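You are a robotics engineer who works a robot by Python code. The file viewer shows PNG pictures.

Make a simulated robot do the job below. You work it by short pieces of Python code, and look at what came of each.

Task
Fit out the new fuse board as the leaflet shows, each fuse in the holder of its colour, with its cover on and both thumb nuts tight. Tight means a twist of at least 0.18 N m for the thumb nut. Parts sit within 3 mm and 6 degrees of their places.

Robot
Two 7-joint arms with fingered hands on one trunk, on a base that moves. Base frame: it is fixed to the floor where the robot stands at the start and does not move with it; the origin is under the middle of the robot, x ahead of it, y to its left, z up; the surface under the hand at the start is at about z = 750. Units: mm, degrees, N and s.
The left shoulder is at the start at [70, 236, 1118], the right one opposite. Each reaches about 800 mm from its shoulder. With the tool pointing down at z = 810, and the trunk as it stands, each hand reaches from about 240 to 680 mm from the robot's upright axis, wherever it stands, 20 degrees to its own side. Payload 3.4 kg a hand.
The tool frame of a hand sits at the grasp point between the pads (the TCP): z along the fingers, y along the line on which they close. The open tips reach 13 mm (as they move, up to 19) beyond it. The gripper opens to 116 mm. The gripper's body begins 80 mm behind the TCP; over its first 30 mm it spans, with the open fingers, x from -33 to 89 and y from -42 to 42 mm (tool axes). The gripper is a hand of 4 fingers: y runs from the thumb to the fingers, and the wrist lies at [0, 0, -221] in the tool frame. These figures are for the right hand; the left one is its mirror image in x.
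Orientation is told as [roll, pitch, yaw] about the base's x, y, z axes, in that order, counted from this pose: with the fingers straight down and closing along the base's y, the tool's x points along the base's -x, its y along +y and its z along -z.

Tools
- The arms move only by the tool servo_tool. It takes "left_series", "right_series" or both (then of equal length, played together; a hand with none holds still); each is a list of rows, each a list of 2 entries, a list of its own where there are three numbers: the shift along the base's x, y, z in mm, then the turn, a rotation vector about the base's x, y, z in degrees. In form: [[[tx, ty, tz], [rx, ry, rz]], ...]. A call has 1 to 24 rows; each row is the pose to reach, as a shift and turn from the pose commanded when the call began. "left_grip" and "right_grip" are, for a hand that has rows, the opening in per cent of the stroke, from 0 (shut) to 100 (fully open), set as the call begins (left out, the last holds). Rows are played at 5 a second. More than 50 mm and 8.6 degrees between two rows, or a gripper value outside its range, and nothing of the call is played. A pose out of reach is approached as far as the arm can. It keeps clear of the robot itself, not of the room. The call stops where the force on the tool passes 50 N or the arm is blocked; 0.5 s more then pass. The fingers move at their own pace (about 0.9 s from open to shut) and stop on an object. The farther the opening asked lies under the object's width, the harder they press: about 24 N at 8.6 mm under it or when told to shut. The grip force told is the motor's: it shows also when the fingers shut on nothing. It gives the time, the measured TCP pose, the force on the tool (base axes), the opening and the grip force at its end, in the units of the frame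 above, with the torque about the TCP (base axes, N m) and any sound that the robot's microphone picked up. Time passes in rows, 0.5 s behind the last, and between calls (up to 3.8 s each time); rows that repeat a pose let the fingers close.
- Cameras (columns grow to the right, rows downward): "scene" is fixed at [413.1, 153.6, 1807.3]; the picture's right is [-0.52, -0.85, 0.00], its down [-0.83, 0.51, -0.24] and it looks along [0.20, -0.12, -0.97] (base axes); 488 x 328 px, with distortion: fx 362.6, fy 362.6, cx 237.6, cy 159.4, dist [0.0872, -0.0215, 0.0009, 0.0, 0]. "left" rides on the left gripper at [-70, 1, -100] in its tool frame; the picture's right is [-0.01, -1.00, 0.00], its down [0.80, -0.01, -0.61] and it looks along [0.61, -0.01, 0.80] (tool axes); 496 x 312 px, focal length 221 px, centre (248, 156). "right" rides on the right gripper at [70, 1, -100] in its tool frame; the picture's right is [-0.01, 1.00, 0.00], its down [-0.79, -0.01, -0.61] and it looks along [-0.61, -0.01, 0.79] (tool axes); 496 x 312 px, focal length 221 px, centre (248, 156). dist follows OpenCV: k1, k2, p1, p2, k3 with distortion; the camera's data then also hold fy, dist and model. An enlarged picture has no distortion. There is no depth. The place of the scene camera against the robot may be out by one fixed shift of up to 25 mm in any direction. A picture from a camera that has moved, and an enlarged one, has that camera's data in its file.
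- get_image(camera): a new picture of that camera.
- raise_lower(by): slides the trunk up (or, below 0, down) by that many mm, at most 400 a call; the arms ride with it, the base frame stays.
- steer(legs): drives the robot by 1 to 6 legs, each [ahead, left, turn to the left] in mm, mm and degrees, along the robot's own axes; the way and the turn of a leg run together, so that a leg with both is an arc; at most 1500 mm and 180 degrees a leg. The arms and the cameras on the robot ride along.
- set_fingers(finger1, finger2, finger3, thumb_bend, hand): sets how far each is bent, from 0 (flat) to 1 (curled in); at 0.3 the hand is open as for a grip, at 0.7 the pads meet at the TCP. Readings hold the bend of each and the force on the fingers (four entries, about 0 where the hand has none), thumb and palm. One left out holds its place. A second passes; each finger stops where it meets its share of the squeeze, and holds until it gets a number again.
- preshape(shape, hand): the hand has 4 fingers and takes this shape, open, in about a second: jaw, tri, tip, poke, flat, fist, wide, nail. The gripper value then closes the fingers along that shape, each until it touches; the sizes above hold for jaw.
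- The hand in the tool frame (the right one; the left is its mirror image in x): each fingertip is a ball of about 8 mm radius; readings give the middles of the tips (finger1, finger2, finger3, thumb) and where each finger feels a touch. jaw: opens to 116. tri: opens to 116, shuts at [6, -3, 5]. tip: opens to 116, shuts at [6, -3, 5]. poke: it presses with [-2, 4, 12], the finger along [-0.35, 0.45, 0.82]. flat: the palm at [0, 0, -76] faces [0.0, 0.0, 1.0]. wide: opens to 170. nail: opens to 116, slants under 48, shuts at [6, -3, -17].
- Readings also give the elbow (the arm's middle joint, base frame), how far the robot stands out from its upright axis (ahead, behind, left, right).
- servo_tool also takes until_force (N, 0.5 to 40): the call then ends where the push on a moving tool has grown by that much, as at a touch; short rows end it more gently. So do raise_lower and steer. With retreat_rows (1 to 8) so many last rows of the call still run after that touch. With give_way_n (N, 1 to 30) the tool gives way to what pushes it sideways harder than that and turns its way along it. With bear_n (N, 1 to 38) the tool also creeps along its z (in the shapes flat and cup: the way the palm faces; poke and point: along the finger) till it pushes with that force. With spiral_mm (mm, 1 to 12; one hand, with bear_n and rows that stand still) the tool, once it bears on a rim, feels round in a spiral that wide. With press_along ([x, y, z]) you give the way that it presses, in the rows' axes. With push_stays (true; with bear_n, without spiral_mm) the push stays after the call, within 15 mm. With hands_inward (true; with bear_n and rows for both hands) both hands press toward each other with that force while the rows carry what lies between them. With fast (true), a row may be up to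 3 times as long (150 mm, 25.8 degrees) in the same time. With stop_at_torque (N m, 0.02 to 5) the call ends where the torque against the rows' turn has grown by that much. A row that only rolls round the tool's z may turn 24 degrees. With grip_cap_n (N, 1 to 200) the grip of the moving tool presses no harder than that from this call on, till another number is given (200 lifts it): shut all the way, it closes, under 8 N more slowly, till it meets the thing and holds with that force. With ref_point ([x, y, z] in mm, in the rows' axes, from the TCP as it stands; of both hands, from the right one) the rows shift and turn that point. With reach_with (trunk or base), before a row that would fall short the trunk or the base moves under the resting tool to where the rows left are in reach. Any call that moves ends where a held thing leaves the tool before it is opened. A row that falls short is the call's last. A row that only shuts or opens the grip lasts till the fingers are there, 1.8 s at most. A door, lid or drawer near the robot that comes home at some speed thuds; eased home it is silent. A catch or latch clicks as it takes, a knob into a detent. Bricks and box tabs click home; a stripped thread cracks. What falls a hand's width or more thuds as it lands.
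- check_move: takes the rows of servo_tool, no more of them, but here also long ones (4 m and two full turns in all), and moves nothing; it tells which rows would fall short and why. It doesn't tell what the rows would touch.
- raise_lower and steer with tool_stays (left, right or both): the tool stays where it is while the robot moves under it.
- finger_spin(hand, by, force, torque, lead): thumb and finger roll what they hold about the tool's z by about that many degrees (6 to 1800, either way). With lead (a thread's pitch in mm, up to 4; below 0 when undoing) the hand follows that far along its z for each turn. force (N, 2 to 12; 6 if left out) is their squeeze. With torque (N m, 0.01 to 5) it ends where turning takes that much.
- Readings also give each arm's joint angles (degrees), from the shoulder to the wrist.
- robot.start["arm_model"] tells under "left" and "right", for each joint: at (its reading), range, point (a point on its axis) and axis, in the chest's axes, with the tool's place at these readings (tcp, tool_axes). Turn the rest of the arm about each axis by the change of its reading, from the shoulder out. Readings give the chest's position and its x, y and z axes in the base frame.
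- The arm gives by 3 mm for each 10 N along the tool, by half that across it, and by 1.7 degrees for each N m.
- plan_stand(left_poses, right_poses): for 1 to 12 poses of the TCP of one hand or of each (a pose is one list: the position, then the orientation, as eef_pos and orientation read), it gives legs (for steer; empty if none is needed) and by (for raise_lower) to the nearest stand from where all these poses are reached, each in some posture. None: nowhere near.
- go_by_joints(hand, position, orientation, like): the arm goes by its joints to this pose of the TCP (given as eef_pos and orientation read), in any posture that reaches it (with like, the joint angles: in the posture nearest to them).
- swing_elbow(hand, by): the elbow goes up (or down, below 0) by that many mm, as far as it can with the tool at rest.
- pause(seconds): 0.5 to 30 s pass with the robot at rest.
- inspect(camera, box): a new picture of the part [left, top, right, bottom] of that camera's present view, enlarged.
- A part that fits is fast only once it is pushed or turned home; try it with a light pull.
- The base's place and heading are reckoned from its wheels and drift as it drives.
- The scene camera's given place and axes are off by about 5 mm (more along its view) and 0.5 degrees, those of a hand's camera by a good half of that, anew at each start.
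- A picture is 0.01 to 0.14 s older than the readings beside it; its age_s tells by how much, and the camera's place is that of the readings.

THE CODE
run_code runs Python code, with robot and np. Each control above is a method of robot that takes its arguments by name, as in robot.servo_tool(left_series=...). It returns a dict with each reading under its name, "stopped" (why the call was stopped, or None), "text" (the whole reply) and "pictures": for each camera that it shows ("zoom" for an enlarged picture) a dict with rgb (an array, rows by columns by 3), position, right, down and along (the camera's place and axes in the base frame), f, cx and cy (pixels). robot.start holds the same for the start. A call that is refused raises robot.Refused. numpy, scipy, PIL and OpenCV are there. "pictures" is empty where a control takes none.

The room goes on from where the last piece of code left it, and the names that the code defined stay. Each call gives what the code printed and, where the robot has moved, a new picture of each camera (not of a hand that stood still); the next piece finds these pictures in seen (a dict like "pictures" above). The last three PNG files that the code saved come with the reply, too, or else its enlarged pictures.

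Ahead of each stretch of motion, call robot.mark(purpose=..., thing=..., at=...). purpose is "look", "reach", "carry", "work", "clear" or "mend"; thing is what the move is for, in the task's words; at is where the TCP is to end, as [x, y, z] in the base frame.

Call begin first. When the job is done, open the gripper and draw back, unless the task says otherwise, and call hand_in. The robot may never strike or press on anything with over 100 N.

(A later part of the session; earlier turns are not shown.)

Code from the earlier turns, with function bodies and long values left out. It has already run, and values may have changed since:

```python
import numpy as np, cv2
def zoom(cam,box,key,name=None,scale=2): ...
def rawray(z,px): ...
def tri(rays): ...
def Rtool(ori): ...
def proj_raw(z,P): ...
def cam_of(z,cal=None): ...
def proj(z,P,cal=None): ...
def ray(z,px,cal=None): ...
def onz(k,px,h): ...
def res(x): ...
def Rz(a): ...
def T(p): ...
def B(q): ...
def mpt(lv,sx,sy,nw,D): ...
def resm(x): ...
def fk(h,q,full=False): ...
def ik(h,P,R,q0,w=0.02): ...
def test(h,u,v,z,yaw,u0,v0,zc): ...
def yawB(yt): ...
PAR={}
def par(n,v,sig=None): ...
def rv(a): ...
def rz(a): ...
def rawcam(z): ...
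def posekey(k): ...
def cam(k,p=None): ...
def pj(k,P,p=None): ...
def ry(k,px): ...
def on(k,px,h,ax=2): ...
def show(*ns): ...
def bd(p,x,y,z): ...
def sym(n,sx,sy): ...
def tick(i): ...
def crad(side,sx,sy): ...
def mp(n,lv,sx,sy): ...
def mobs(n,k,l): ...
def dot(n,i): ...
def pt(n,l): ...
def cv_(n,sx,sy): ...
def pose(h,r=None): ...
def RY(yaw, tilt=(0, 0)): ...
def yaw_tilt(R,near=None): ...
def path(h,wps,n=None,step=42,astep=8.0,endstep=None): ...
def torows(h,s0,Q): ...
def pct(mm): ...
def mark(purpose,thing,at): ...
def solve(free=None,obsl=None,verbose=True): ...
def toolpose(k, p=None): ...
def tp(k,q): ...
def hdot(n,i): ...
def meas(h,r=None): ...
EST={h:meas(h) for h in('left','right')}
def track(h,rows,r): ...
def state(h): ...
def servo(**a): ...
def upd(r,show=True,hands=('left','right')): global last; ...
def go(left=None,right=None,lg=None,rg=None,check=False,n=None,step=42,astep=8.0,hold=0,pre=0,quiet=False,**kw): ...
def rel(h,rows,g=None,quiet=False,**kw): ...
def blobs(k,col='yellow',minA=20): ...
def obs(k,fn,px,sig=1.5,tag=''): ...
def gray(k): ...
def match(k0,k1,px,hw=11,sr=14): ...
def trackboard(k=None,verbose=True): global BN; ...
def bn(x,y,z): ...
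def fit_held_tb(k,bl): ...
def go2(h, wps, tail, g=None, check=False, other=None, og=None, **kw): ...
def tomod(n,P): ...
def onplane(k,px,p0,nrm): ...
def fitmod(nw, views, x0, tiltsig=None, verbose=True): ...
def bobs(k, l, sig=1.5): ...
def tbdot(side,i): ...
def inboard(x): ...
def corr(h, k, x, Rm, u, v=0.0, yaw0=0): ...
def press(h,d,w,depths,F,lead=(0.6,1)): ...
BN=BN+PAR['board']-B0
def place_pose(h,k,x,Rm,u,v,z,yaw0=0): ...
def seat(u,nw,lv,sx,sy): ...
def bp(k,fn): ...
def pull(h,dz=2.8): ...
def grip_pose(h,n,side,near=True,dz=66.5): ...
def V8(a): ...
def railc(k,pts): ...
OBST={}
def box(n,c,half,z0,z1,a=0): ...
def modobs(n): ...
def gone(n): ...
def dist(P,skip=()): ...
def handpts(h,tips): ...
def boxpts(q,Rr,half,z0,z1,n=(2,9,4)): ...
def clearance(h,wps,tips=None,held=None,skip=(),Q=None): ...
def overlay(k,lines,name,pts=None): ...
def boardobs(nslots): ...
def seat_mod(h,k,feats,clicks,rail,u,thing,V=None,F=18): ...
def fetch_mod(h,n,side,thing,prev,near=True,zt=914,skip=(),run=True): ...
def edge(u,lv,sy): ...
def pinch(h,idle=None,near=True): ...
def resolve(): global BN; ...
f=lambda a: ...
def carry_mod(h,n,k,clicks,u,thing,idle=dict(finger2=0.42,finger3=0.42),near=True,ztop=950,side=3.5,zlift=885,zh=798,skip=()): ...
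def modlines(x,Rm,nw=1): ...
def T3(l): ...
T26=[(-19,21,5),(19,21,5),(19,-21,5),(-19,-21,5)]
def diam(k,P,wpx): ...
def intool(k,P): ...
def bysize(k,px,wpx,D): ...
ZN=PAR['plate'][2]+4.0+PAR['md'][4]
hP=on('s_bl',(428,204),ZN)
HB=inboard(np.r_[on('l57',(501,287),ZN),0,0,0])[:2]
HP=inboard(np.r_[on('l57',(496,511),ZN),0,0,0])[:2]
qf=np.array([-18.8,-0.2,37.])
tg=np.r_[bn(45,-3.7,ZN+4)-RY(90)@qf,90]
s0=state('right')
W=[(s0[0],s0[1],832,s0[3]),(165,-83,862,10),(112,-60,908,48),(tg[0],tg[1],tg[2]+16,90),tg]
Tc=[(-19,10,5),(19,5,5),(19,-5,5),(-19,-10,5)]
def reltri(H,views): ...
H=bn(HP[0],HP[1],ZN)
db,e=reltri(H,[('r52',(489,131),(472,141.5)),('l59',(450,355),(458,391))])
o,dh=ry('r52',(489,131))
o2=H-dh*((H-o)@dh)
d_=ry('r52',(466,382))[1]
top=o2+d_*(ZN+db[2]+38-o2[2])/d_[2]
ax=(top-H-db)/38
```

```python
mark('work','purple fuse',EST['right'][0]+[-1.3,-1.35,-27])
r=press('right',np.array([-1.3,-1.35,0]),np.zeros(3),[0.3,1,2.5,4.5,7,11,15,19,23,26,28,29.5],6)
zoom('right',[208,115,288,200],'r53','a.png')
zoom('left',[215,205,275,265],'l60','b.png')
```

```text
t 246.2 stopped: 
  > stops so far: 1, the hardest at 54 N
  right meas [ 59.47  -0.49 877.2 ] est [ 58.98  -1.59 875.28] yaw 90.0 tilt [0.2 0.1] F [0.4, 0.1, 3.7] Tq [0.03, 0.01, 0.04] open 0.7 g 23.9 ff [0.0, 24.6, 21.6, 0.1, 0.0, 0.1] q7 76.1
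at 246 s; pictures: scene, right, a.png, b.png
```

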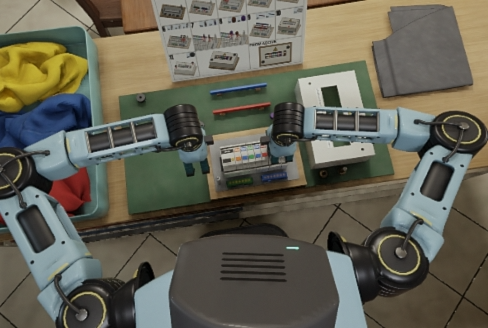

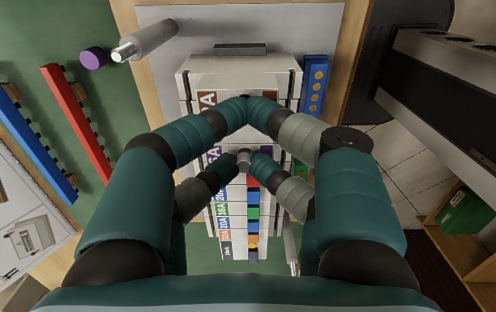

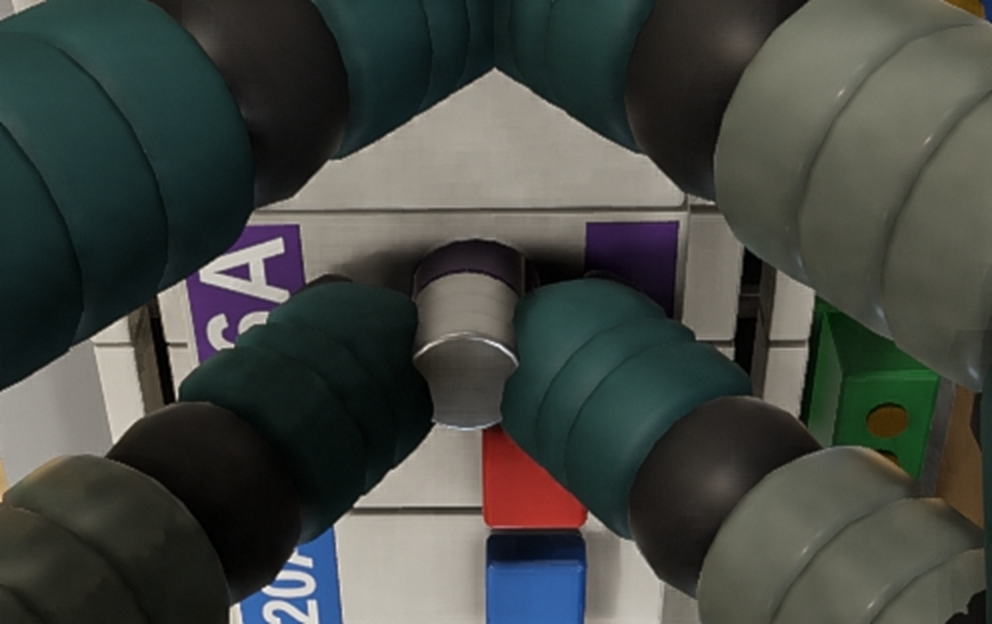

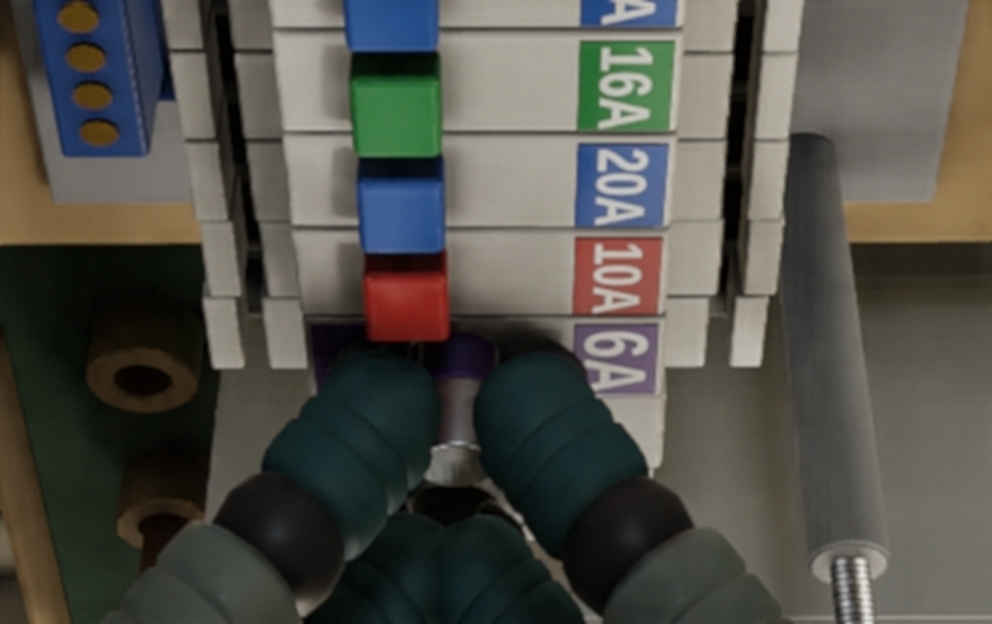

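```python
r=rel('right',[(0,0,1.5),(0,0,2.5),(0,0,6),(0,0,12),(0,0,17)],g=17)
print(r['right_fingertips'])
zoom('right',[208,115,288,200],'r54','a.png')
zoom('left',[215,205,275,265],'l61','b.png')
```

```text
t 247.6 stopped: 
  > stops so far: 1, the hardest at 54 N
  right meas [ 58.95  -0.28 892.4 ] est [ 58.97  -1.19 892.32] yaw 90.0 tilt [0.2 0.1] F [-0.1, 0.1, -0.2] Tq [0.02, -0.01, -0.01] open 17.2 g 0.1 ff [0.0, 0.1, 0.0, 0.0, 0.0, 0.0] q7 76.5
[[18.7, 16.0, 3.8], [-19.4, 17.1, 5.0], [-18.4, -17.4, 5.5], [18.8, -15.8, 4.2]]
at 248 s; pictures: scene, right, a.png, b.png
```

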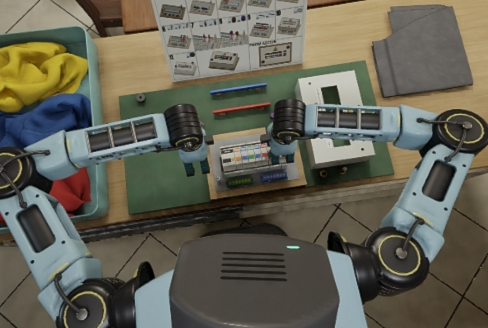

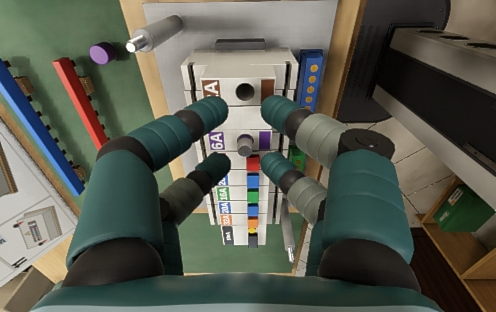

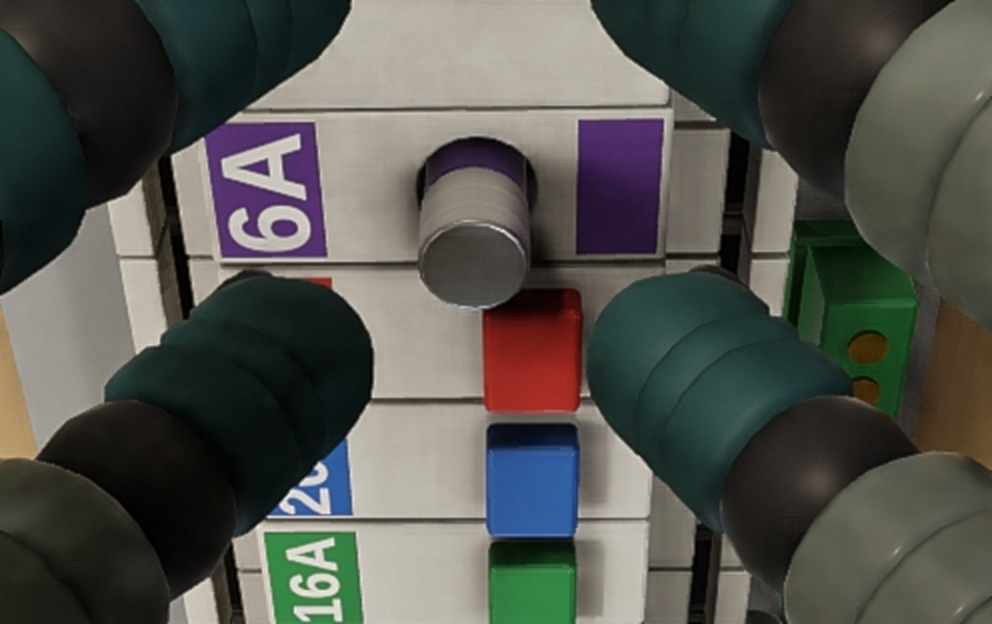

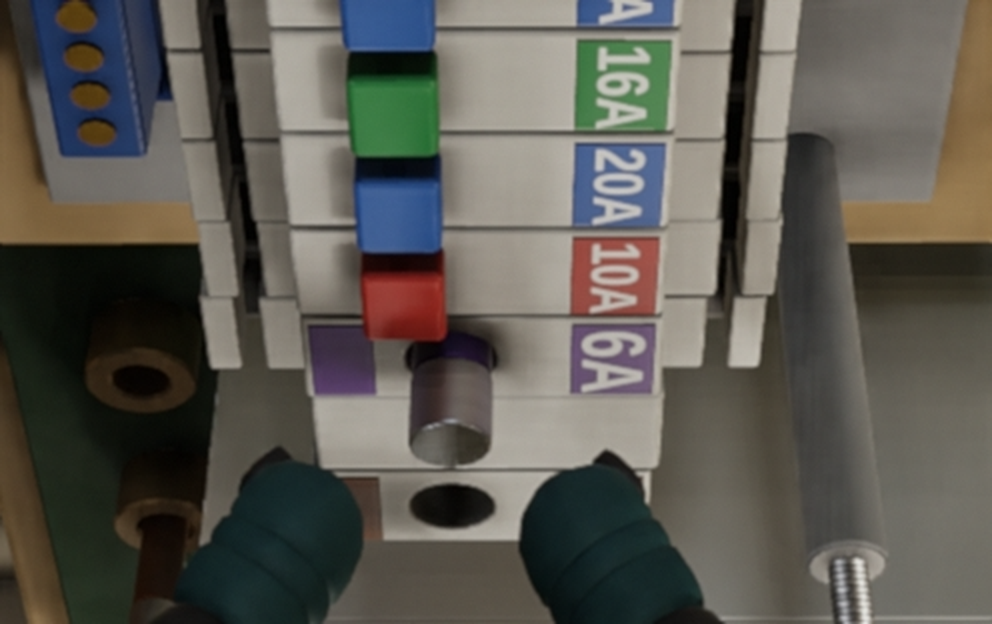

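```python
dt,e=reltri(H,[('r54',(477,187),(474,264)),('l61',(452,356),(451,443))]);print('fuse top',dt,e)
r=rel('right',[(0,0,0)],g=0,quiet=True);print(r['right_fingertips'])
r=rel('right',[(0,0,-z) for z in(2,4,6,8,10,12,14,16,18)],until_force=14)
zoom('left',[215,205,275,265],'l62','b.png')
```

```text
fuse top [-0.4   0.13 11.89] [0.03 0.03]
[[19.2, 6.2, 3.4], [-18.3, 5.0, 3.9], [-18.5, -4.9, 4.6], [19.8, -4.1, 4.3]]
t 251.0 stopped: stopped in row 7 (right hand): the force on the tool changed by as much as was asked; the commanded pose now lies on the row's line, as far along as t
  > stops so far: 1, the hardest at 54 N
  right meas [ 58.    -1.88 888.2 ] est [ 59.09  -0.9  888.2 ] yaw 90.0 tilt [0.1 0.4] F [-0.6, -0.1, 2.9] Tq [0.04, -0.04, -0.01] open 0.0 g 21.7 ff [0.0, 0.0, 0.0, 0.1, 0.0, 0.1] q7 76.3
at 251 s; pictures: scene, right, b.png
```

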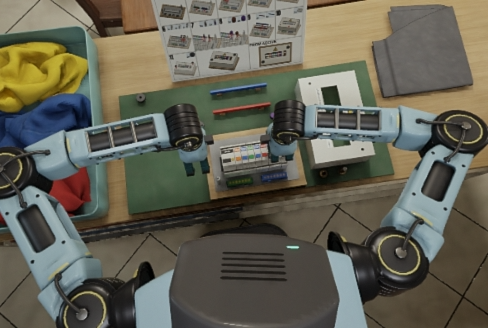

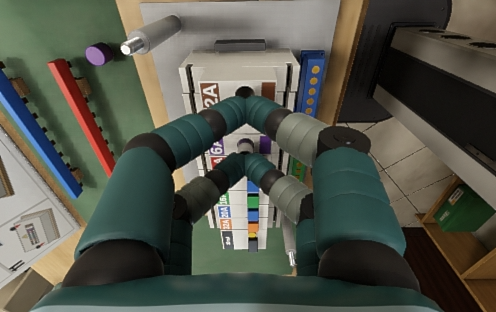

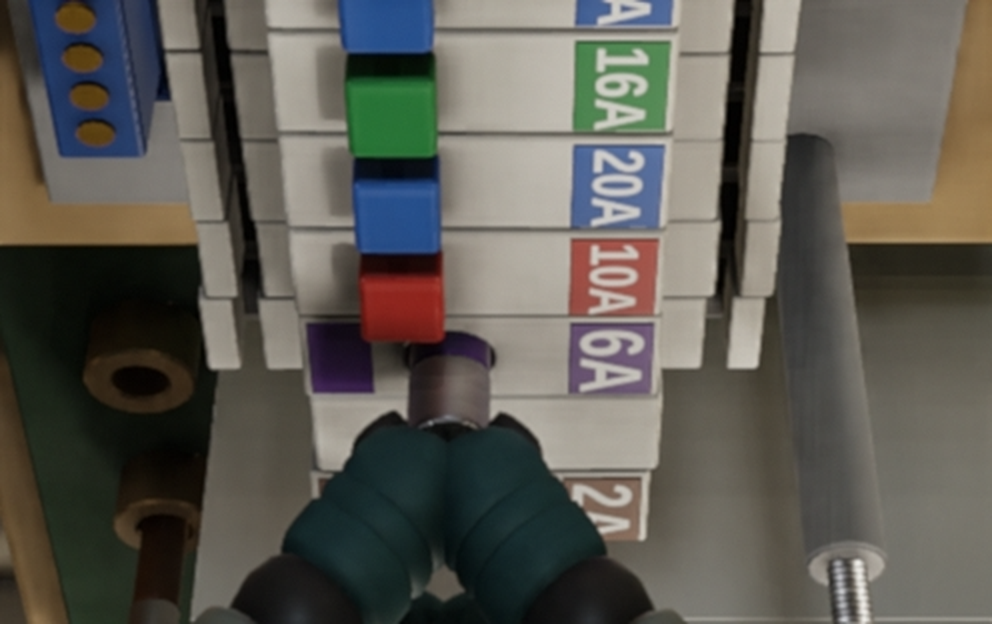

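```python
zoom('scene',[222,24,250,43],'s_st8','a.png')
zoom('scene',[196,26,224,45],'s_st7','b.png')
zoom('scene',[208,52,242,75],'s_fin','c.png')
```

```text
at 251 s; pictures: a.png, b.png, c.png
```

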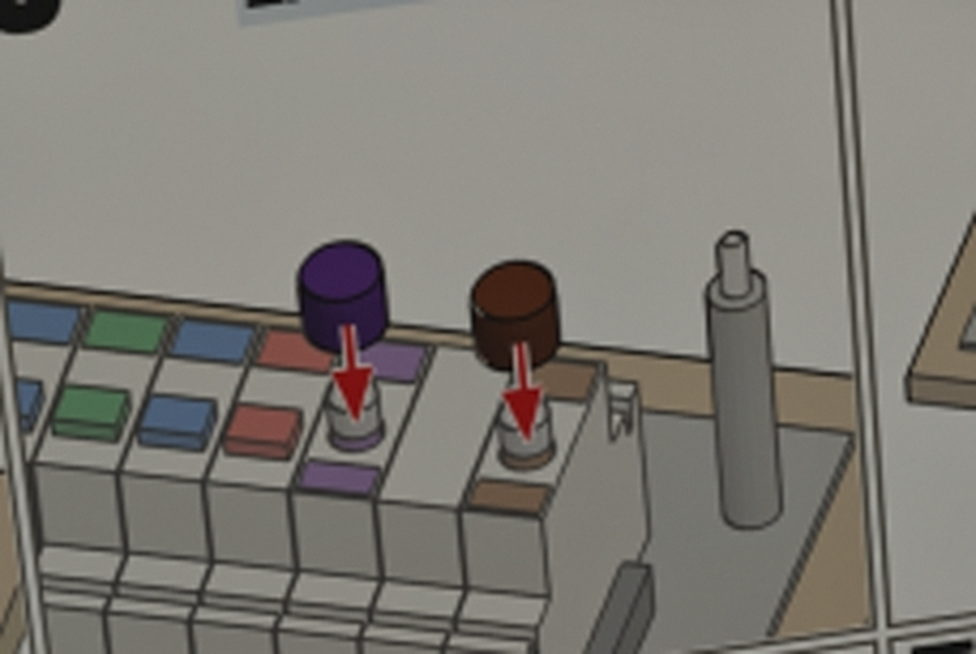

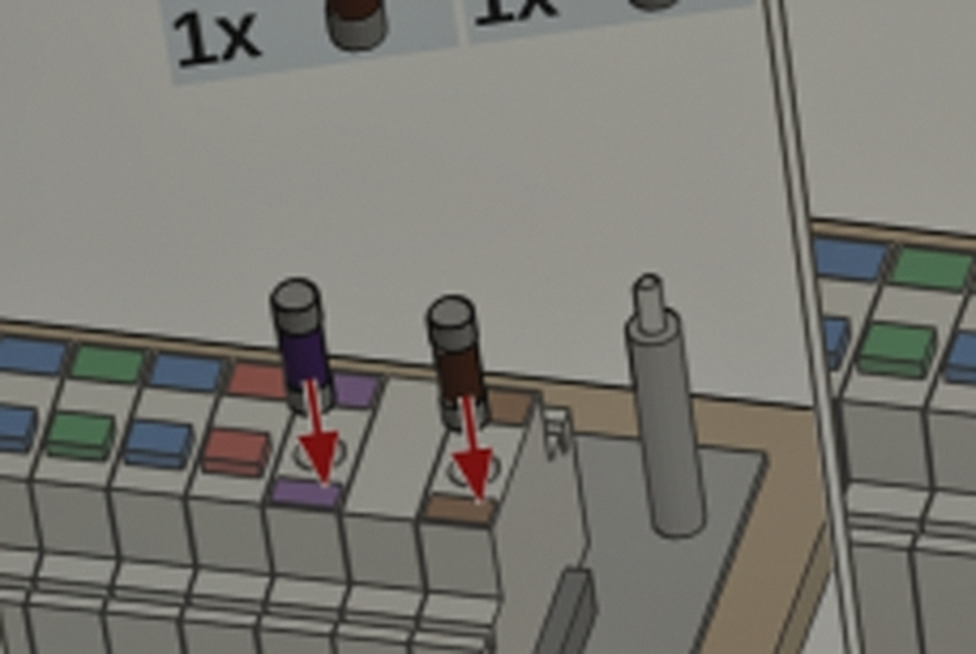

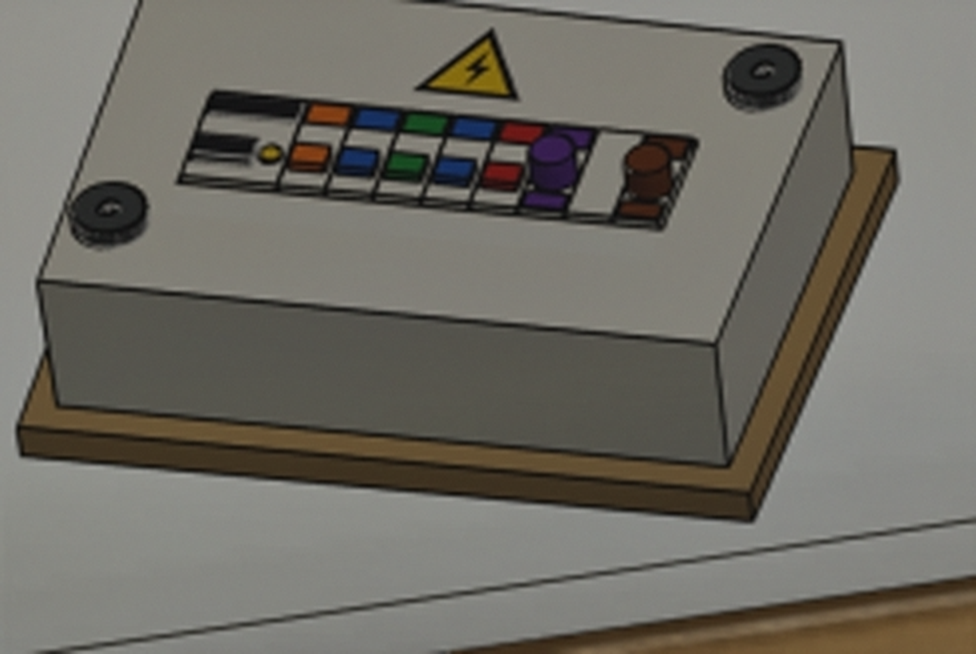

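```python
fb=PAR['fuseB'];s0=state('right');g_=(fb[0]-0.4,fb[1]-19.6,800.6,0)
RW=[(s0[0],s0[1],899,90),(140,-50,896,50),(228,-81,862,6)]
box('fuseP',bn(45,-4,0),(5.2,5.2),860,875)
clearance('right',RW+[(g_[0],g_[1],835,0),g_],T26);go(right=RW+[(g_[0],g_[1],835,0),g_],check=True)
mark('reach','brown fuse',g_)
rel('right',[(0,0,4)],quiet=True)
r=go2('right',RW+[g_],[35,20,9,2,0],g=26)
print(r['right_fingertips'])
zoom('right',[180,120,316,215],'r55','a.png')
```

```text
clear: [(np.float64(5.6), 'cover', [248.0, -85.0, 801.0, 0.0]), (np.float64(10.6), 'fuseP', [59.0, -1.0, 892.0, 90.0]), (np.float64(20.9), 'B_nose2', [97.0, -26.0, 898.0, 71.0])]
14 rows; ['every row is in reach']
t 255.6 stopped: 
  > stops so far: 1, the hardest at 54 N
  right meas [247.54 -85.92 800.2 ] est [247.7  -85.13 800.48] yaw 0.2 tilt [-0.4 -0. ] F [-0.2, 0.6, 0.6] Tq [-0.01, -0.03, -0.02] open 25.3 g 0.0 ff [0.0, 0.1, 0.1, 0.0, 0.0, 0.0] q7 139.2
[[18.4, 21.0, 4.6], [-18.4, 20.5, 5.5], [-19.0, -21.1, 4.9], [18.4, -20.2, 4.7]]
at 256 s; pictures: scene, right, a.png
```

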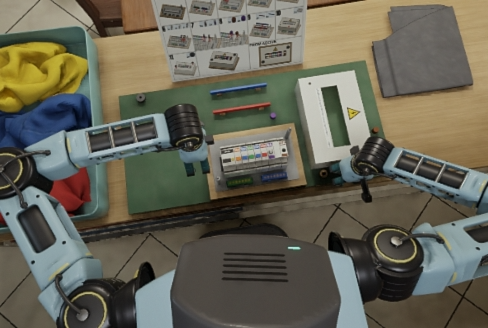

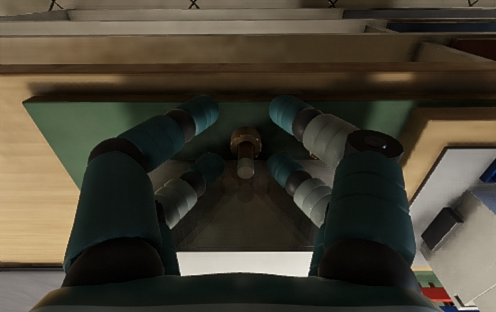

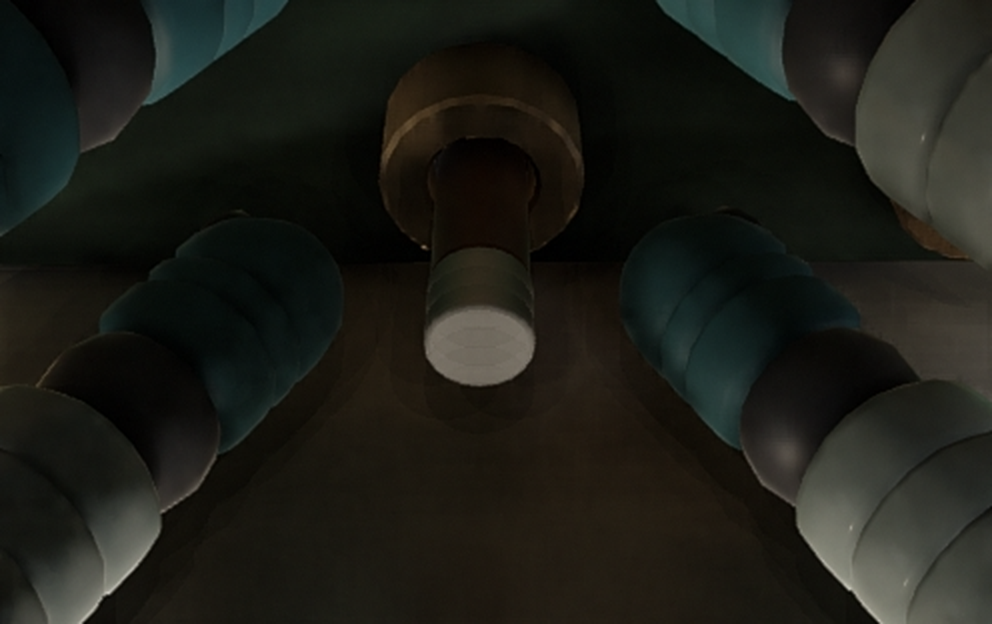

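```python
print(intool('r55',on('r55',(480,346),799.4)),intool('r55',bysize('r55',(480,346),111,10.3)))
rel('right',[(0,1.5,0),(0,2.4,0)],quiet=True)
r=pinch('right',None,near=False)
zoom('right',[180,120,316,215],'r56','c.png')
if min(r['right_finger forces'][1:3])>15:
    tg=np.r_[bn(HB[0]-0.8,HB[1]-0.9,ZN+4)-RY(90)@qf,90];s0=state('right')
    W=[(s0[0],s0[1],832,s0[3]),(200,-80,868,12),(135,-55,910,52)]
    c=clearance('right',W+[tg+[0,0,16,0],tg],Tc,np.array([[-18.8,0,z_,5.2] for z_ in(5,15,25,32)]));go(right=W+[tg+[0,0,16,0],tg],check=True)
    if c>2:
        mark('carry','brown fuse',tg-[0,0,27,0])
        rel('right',[(0,0,4),(0,0,11)],quiet=True)
        r=go2('right',W+[tg],[16,9,4,1,0,0])
        zoom('right',[208,115,288,200],'r57','a.png')
        zoom('left',[215,215,275,275],'l63','b.png')
```

```text
[-19.57  -0.01  -1.86] [-20.05  -0.02  -1.32]
pinch 0 [0.0, 20.8, 20.8, 0.0, 0.0, 0.0] [[18.7, 5.2, 3.7], [-19.3, 8.5, 4.0], [-19.1, -10.5, 4.5], [19.3, -4.3, 2.8]] [-0.4, 0.1, 0.6]
clear: [(np.float64(3.6), 'B_nose2', [96.0, -2.0, 904.0, 90.0]), (np.float64(4.9), 'cover', [248.0, -84.0, 803.0, 0.0])]
14 rows; ['every row is in reach']
t 263.6 stopped: 
  > stops so far: 1, the hardest at 54 N
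  right meas [ 94.63  -1.47 903.2 ] est [ 95.26  -1.68 903.63] yaw 90.0 tilt [0.3 0.3] F [-0.6, -0.7, 0.2] Tq [0.02, 0.01, 0.04] open 1.7 g 24.1 ff [0.0, 20.0, 19.9, 0.0, 0.1, 0.1] q7 71.0
at 264 s; pictures: scene, right, c.png, a.png, b.png
```

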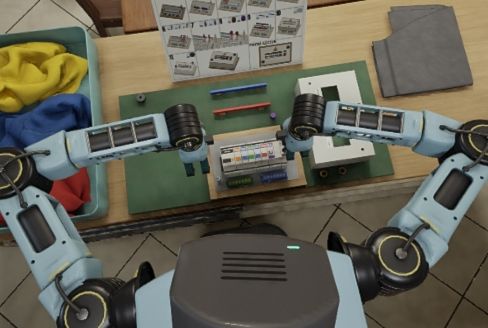

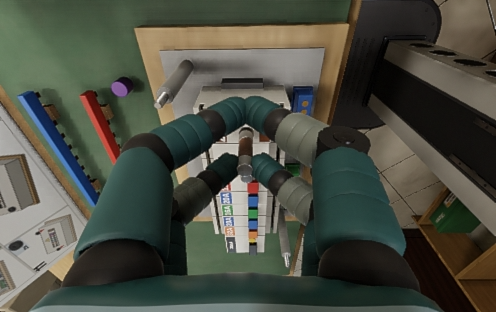

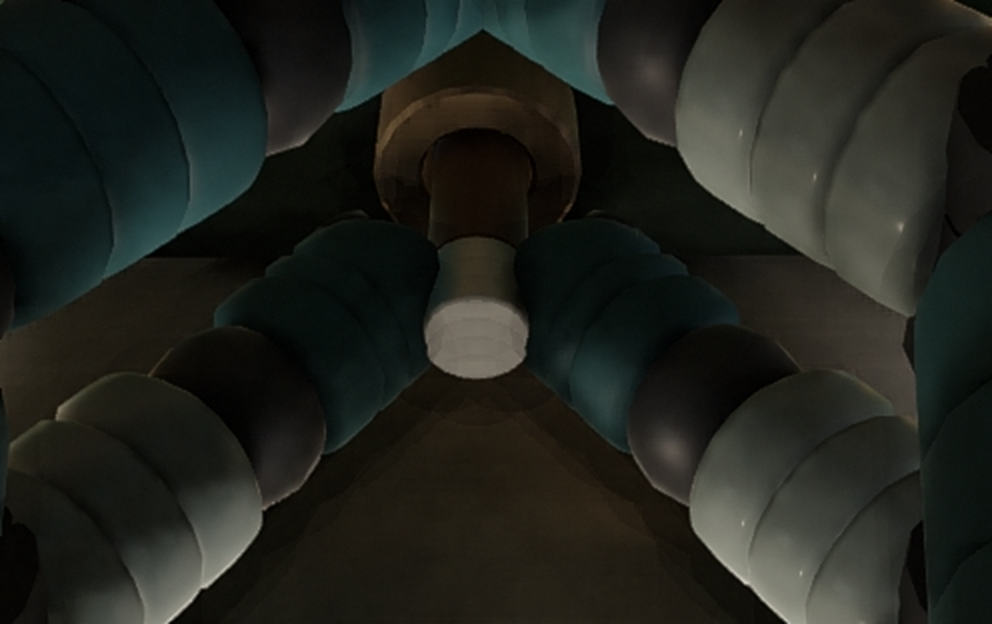

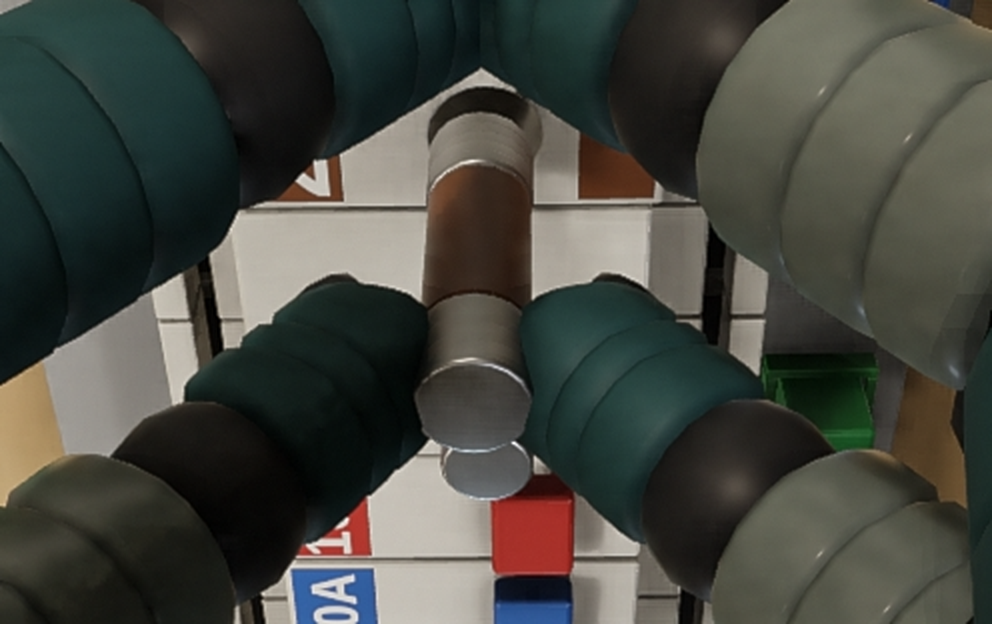

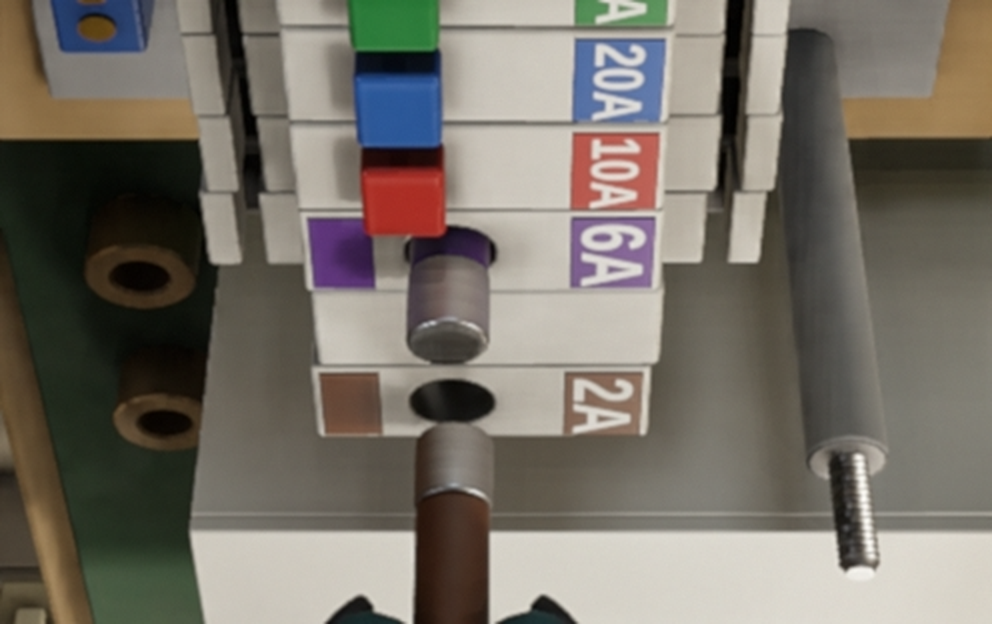

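```python
H2=bn(HB[0],HB[1],ZN)
db,e=reltri(H2,[('r57',(485,134),(481,154.5)),('l63',(452,400),(454.5,441))]);print('bottom',db,e)
if np.abs(db[:2]).max()<3:
    mark('work','brown fuse',EST['right'][0]+[-db[0],-db[1],-27])
    r=press('right',np.array([-db[0],-db[1],0]),np.zeros(3),[0.3,1,2.5,5,8,12,16,20,23.5,26,27.5],6)
    zoom('right',[208,115,288,200],'r58','a.png')
    zoom('left',[215,215,275,275],'l64','b.png')
```

```text
bottom [0.9  0.38 5.22] [0.06 0.06]
t 266.3 stopped: 
  > stops so far: 1, the hardest at 54 N
  right meas [ 93.03  -0.31 875.9 ] est [ 93.96  -1.53 876.06] yaw 90.0 tilt [0.3 0.3] F [0.1, -0.6, 1.1] Tq [0.01, -0.02, 0.0] open 1.7 g 23.7 ff [0.0, 20.3, 20.9, 0.0, 0.1, 0.0] q7 71.1
at 266 s; pictures: scene, right, a.png, b.png
```

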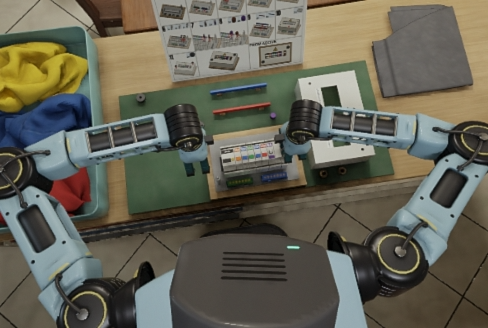

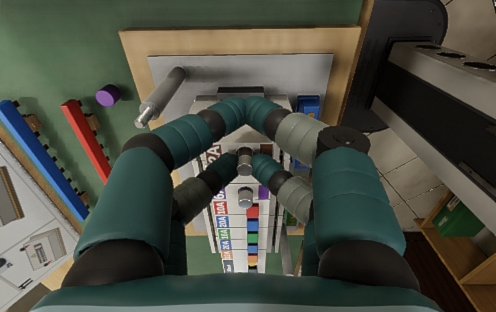

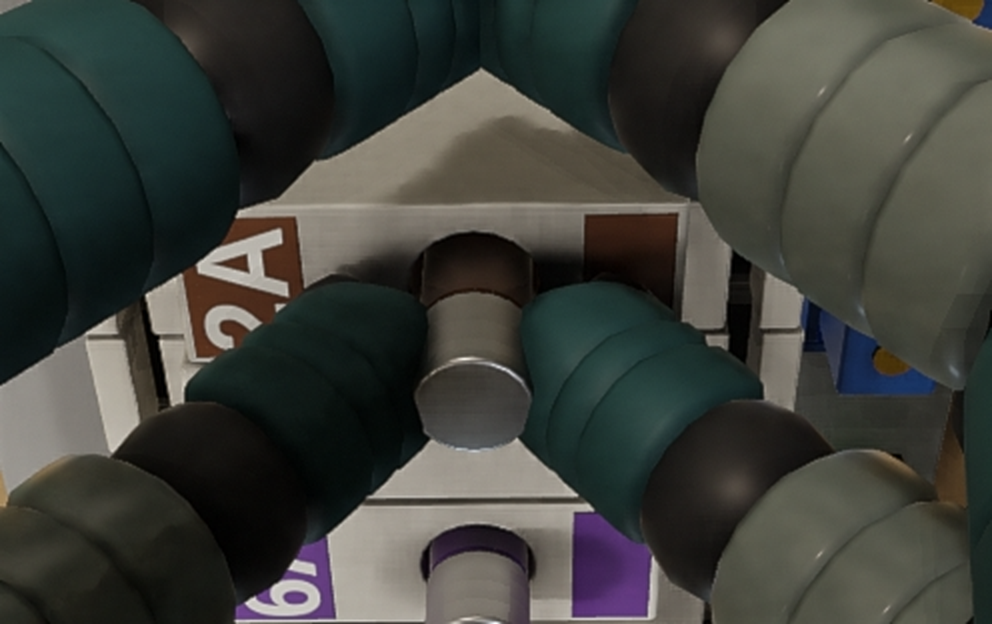

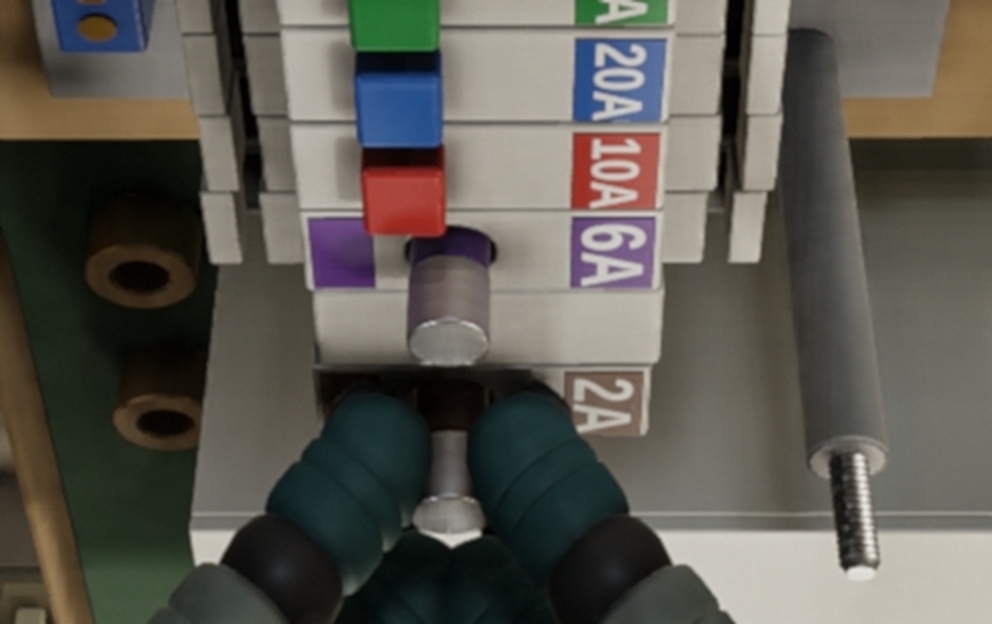

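```python
box('redbar',(-12.2,169.6),(88.2,3.4),763,785.6);box('bluebar',(-12.3,233.8),(88.2,3.4),763,785.6)
for u_ in(-73,48):box('st_r%d'%u_,(u_,169.6),(9,9),763,772);box('st_b%d'%u_,(u_,233.8),(9,9),763,772)
box('B_plate',bn(0,0,0),(139.6,94.3),760,781.3,BN[2]);box('B_plate2',bn(0,0,0),(122,75.6),760,785,BN[2]);box('fuseB',bn(81,-4.2,0),(5.2,5.2),860,875)
def at_clear(h,p,yaw,tips,skip=(),tilt=(0,0)):
    H_=handpts(h,tips);P=np.c_[H_[:,:3]@RY(yaw,tilt).T+p,H_[:,3]];d,n,pp=dist(P,skip);return round(d,1),n
T24=[(-19,20,5),(19,20,5),(19,-20,5),(-19,-20,5)]
for nm in('capP','capB'):
    c=PAR[nm];print(nm,[(y,)+at_clear('right',np.r_[c[:2],778.5]-RY(y)@[-19,0,0],y,T24) for y in range(0,361,15)])
Tc=[(-19,13,5),(19,5,5),(19,-5,5),(-19,-13,5)]
print('place P',[(y,)+at_clear('right',bn(45.3,-4,ZN+15.7)-RY(y)@[-19,0,0],y,Tc,skip=('fuseP','B_nose2')) for y in range(0,200,15)])
```

```text
capP [(0, np.float64(-11.4), 'B_plate'), (15, np.float64(-15.1), 'B_plate'), (30, np.float64(-16.2), 'B_plate'), (45, np.float64(-14.3), 'B_plate'), (60, np.float64(-9.7), 'B_plate'), (75, np.float64(-5.8), 'B_plate'), (90, np.float64(-6.2), 'redbar'), (105, np.float64(-6.0), 'redbar'), (120, np.float64(-3.2), 'redbar'), (135, np.float64(1.1), 'redbar'), (150, np.float64(-3.4), 'redbar'), (165, np.float64(-6.5), 'redbar'), (180, np.float64(-10.4), 'redbar'), (195, np.float64(-7.9), 'redbar'), (210, np.float64(-5.4), 'redbar'), (225, np.float64(-7.4), 'redbar'), (240, np.float64(-12.1), 'redbar'), (255, np.float64(-10.1), 'redbar'), (270, np.float64(-7.0), 'redbar'), (285, np.float64(-6.0), 'redbar'), (300, np.float64(-9.5), 'B_plate'), (315, np.float64(-14.2), 'B_plate'), (330, np.float64(-16.2), 'B_plate'), (345, np.float64(-15.2), 'B_plate'), (360, np.float64(-11.4), 'B_plate')]
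capB [(0, np.float64(-12.0), 'cover'), (15, np.float64(-10.5), 'cover'), (30, np.float64(-6.1), 'cover'), (45, np.float64(0.8), 'cover'), (60, np.float64(9.8), 'cover'), (75, np.float64(20.2), 'cover'), (90, np.float64(31.5), 'cover'), (105, np.float64(20.4), 'cover'), (120, np.float64(9.9), 'cover'), (135, np.float64(0.9), 'cover'), (150, np.float64(-6.1), 'cover'), (165, np.float64(-10.4), 'cover'), (180, np.float64(-11.9), 'cover'), (195, np.float64(-20.2), 'cover'), (210, np.float64(-25.1), 'cover'), (225, np.float64(-26.1), 'cover'), (240, np.float64(-23.1), 'cover'), (255, np.float64(-16.4), 'cover'), (270, np.float64(-6.5), 'cover'), (285, np.float64(-16.3), 'cover'), (300, np.float64(-23.0), 'cover'), (315, np.float64(-26.0), 'cover'), (330, np.float64(-25.1), 'cover'), (345, np.float64(-20.3), 'cover'), (360, np.float64(-12.0), 'cover')]
place P [(0, np.float64(-2.8), 'B_lev'), (15, np.float64(-4.0), 'B_lev'), (30, np.float64(-4.0), 'B_lev'), (45, np.float64(-4.0), 'B_lev'), (60, np.float64(-3.3), 'B_lev'), (75, np.float64(-9.2), 'fuseB'), (90, np.float64(-9.2), 'fuseB'), (105, np.float64(-9.2), 'fuseB'), (120, np.float64(0.5), 'fuseB'), (135, np.float64(4.2), 'fuseB'), (150, np.float64(2.2), 'B_lev'), (165, np.float64(-0.4), 'B_lev'), (180, np.float64(-2.8), 'B_lev'), (195, np.float64(-4.0), 'B_lev')]
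at 266 s; pictures: none, as the robot has not moved
```

```python
c=PAR['capP'];g_=np.r_[np.r_[c[:2],795]-RY(135)@[-19,0,0],135];s0=state('right')
T22=[(-19,19,5),(19,19,5),(19,-19,5),(-19,-19,5)]
RW=[(s0[0],s0[1],897,90),(92,70,905,112),(g_[0],g_[1],860,135)]
clearance('right',RW+[g_],T22,skip=('fuseB','B_nose2'));go(right=RW+[g_],check=True)
mark('clear','brown fuse',(s0[0],s0[1],897))
r=rel('right',[(0,0,1),(0,0,2)],g=22,quiet=True)
mark('reach','purple cap',g_-[0,0,17,0])
r=go2('right',RW+[g_],[36,20,9,2,0,0])
print(r['right_fingertips'])
zoom('right',[170,90,326,205],'r60','a.png')
zoom('left',[215,215,275,275],'l65','b.png')
```

```text
clear: [(np.float64(7.7), 'redbar', [92.0, 147.0, 795.0, 135.0]), (np.float64(9.3), 'cover', [92.0, 147.0, 800.0, 135.0]), (np.float64(16.5), 'B_post1', [94.0, -2.0, 878.0, 90.0]), (np.float64(24.0), 'fuseP', [94.0, -2.0, 891.0, 90.0])]
10 rows; ['every row is in reach']
t 270.3 stopped: 
  > stops so far: 1, the hardest at 54 N
  right meas [ 90.77 147.42 794.6 ] est [ 91.69 147.14 794.88] yaw 135.1 tilt [ 0.14 -0.42] F [-0.2, 0.0, -0.8] Tq [0.03, 0.03, -0.02] open 22.4 g 0.1 ff [0.0, 0.0, 0.0, 0.1, 0.1, 0.1] q7 3.6
[[19.0, 19.2, 4.2], [-19.0, 19.0, 3.2], [-19.1, -19.2, 3.6], [18.8, -19.2, 4.5]]
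at 270 s; pictures: scene, right, a.png, b.png
```

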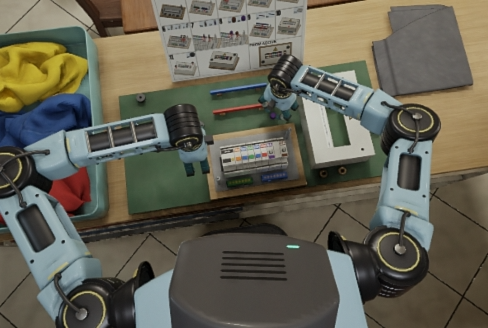

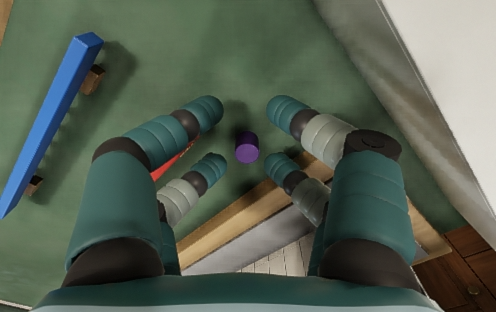

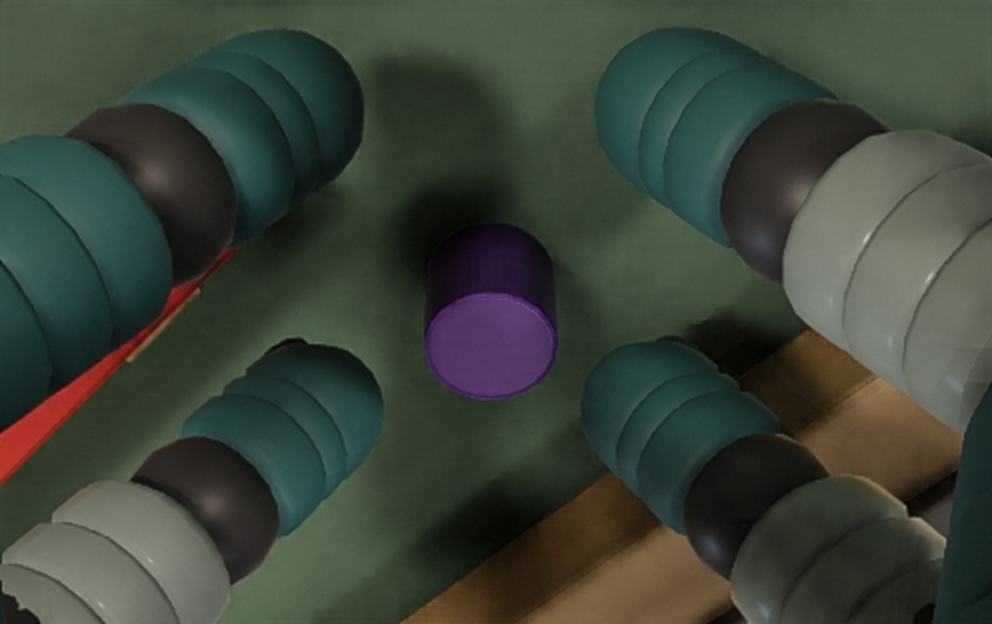

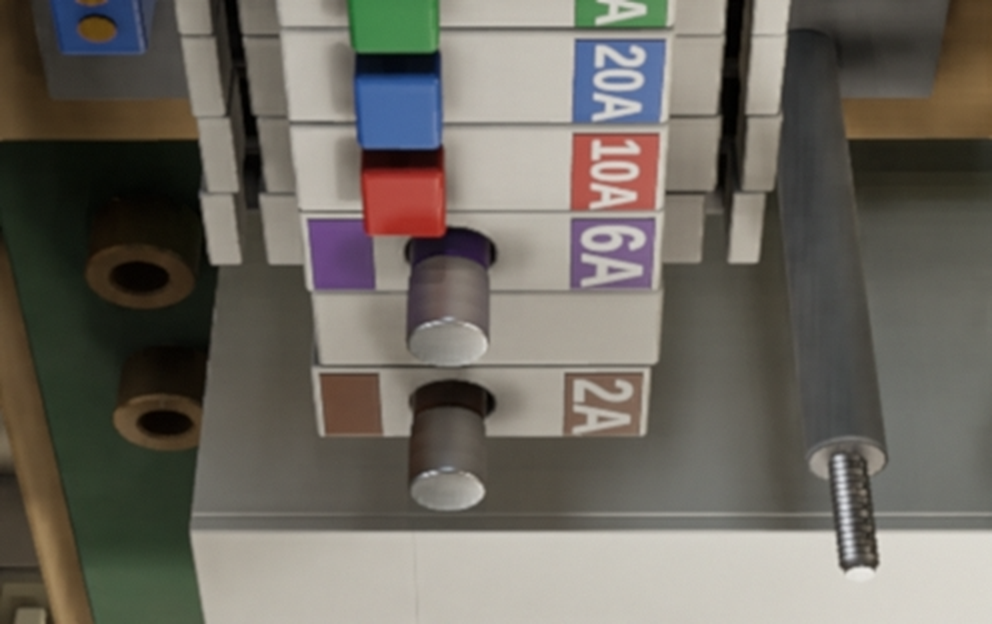

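```python
print(diam('r1_bars',PAR['capP'],66),diam('r_b2',PAR['capP'],64),diam('r60',PAR['capP'],133),diam('r41',PAR['capB'],55))
pt('capP',[('r60',(491,346))]);resolve();show('capP','mat')
print(intool('r60',PAR['capP']),intool('r60',bysize('r60',(491,346),133,16)),toolpose('r60')[0])
pb=on('r60',(490,276),PAR['mat'][0]);print(pb,PAR['capP'])
```

```text
16.397829029930293 16.56227336550693 16.432457238683202 17.34126618560459
rms/sig 0.97 worst [(4.1, 'r_6A', 'h6', [436.0, 210.0]), (3.9, 'l1_mods', 'g16', [151.0, 196.0]), (3.0, 'r_b2', 'board', [361.0, 153.0]), (3.0, 's7', 'b20b', [555.0, 267.0]), (2.8, 'l1_board', 'board', [520.0, 424.0])]
capP [ 78.62 133.55 776.91] +- [0.46 0.47 1.41]
mat [762.85] +- [1.28]
[-18.99   0.85  16.48] [-16.66   0.88  13.37] [ 91.32 147.54 793.53]
[ 79.3  134.41 762.85] [ 78.62 133.55 776.91]
at 270 s; pictures: none, as the robot has not moved
```

```python
r=rel('right',[(0.4,-0.4,-4),(0.6,-0.6,-9),(0.6,-0.6,-13),(0.6,-0.6,-16)],until_force=3)
r=pinch('right',None,near=False)
zoom('right',[180,120,316,215],'r61','c.png')
FP=H+np.array([-0.4,-0.2,0])
if min(r['right_finger forces'][1:3])>15:
    qc=np.array([-19,0,14.5]);tg=np.r_[np.r_[FP[:2],ZN+12+4]-RY(135)@qc,135];s0=state('right')
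    W=[(s0[0],s0[1],830,s0[3]),(75,95,900,135)]
    c=clearance('right',W+[tg+[0,0,14,0],tg],Tc,np.array([[-19,0,6.3,8.2]]));go(right=W+[tg+[0,0,14,0],tg],check=True)
    if c>1.5:
        mark('carry','purple cap',tg-[0,0,16,0])
        r=go2('right',W+[tg],[14,8,4,1,0,0])
        zoom('right',[208,115,288,200],'r62','a.png')
        zoom('left',[215,215,275,275],'l66','b.png')
```

```text
t 271.8 stopped: 
  > stops so far: 1, the hardest at 54 N
  right meas [ 92.36 147.78 778.4 ] est [ 92.31 146.91 778.74] yaw 135.1 tilt [ 0.14 -0.42] F [0.1, 0.2, -0.2] Tq [0.03, 0.01, -0.02] open 22.4 g 0.0 ff [0.0, 0.0, 0.0, 0.0, 0.0, 0.0] q7 2.9
pinch 1 [0.0, 21.3, 21.2, 0.0, 0.0, 0.1] [[18.9, 7.0, 4.5], [-18.9, 11.1, 3.7], [-19.8, -12.6, 2.9], [19.5, -3.3, 3.8]] [-0.2, 0.0, 0.0]
clear: [(np.float64(3.8), 'fuseP', [55.0, 13.0, 893.0, 135.0]), (np.float64(5.5), 'redbar', [92.0, 147.0, 780.0, 135.0]), (np.float64(12.0), 'cover', [92.0, 147.0, 799.0, 135.0]), (np.float64(23.2), 'B_post1', [65.0, 57.0, 904.0, 135.0])]
8 rows; ['every row is in reach']
t 276.6 stopped: 
  > stops so far: 1, the hardest at 54 N
  right meas [ 54.58  13.41 894.5 ] est [ 54.87  12.93 893.67] yaw 135.0 tilt [-0.14  0.  ] F [1.1, -0.2, -0.9] Tq [0.02, 0.02, -0.02] open 2.0 g 24.3 ff [0.0, 21.1, 21.2, 0.1, 0.1, 0.0] q7 29.7
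at 277 s; pictures: scene, right, c.png, a.png, b.png
```

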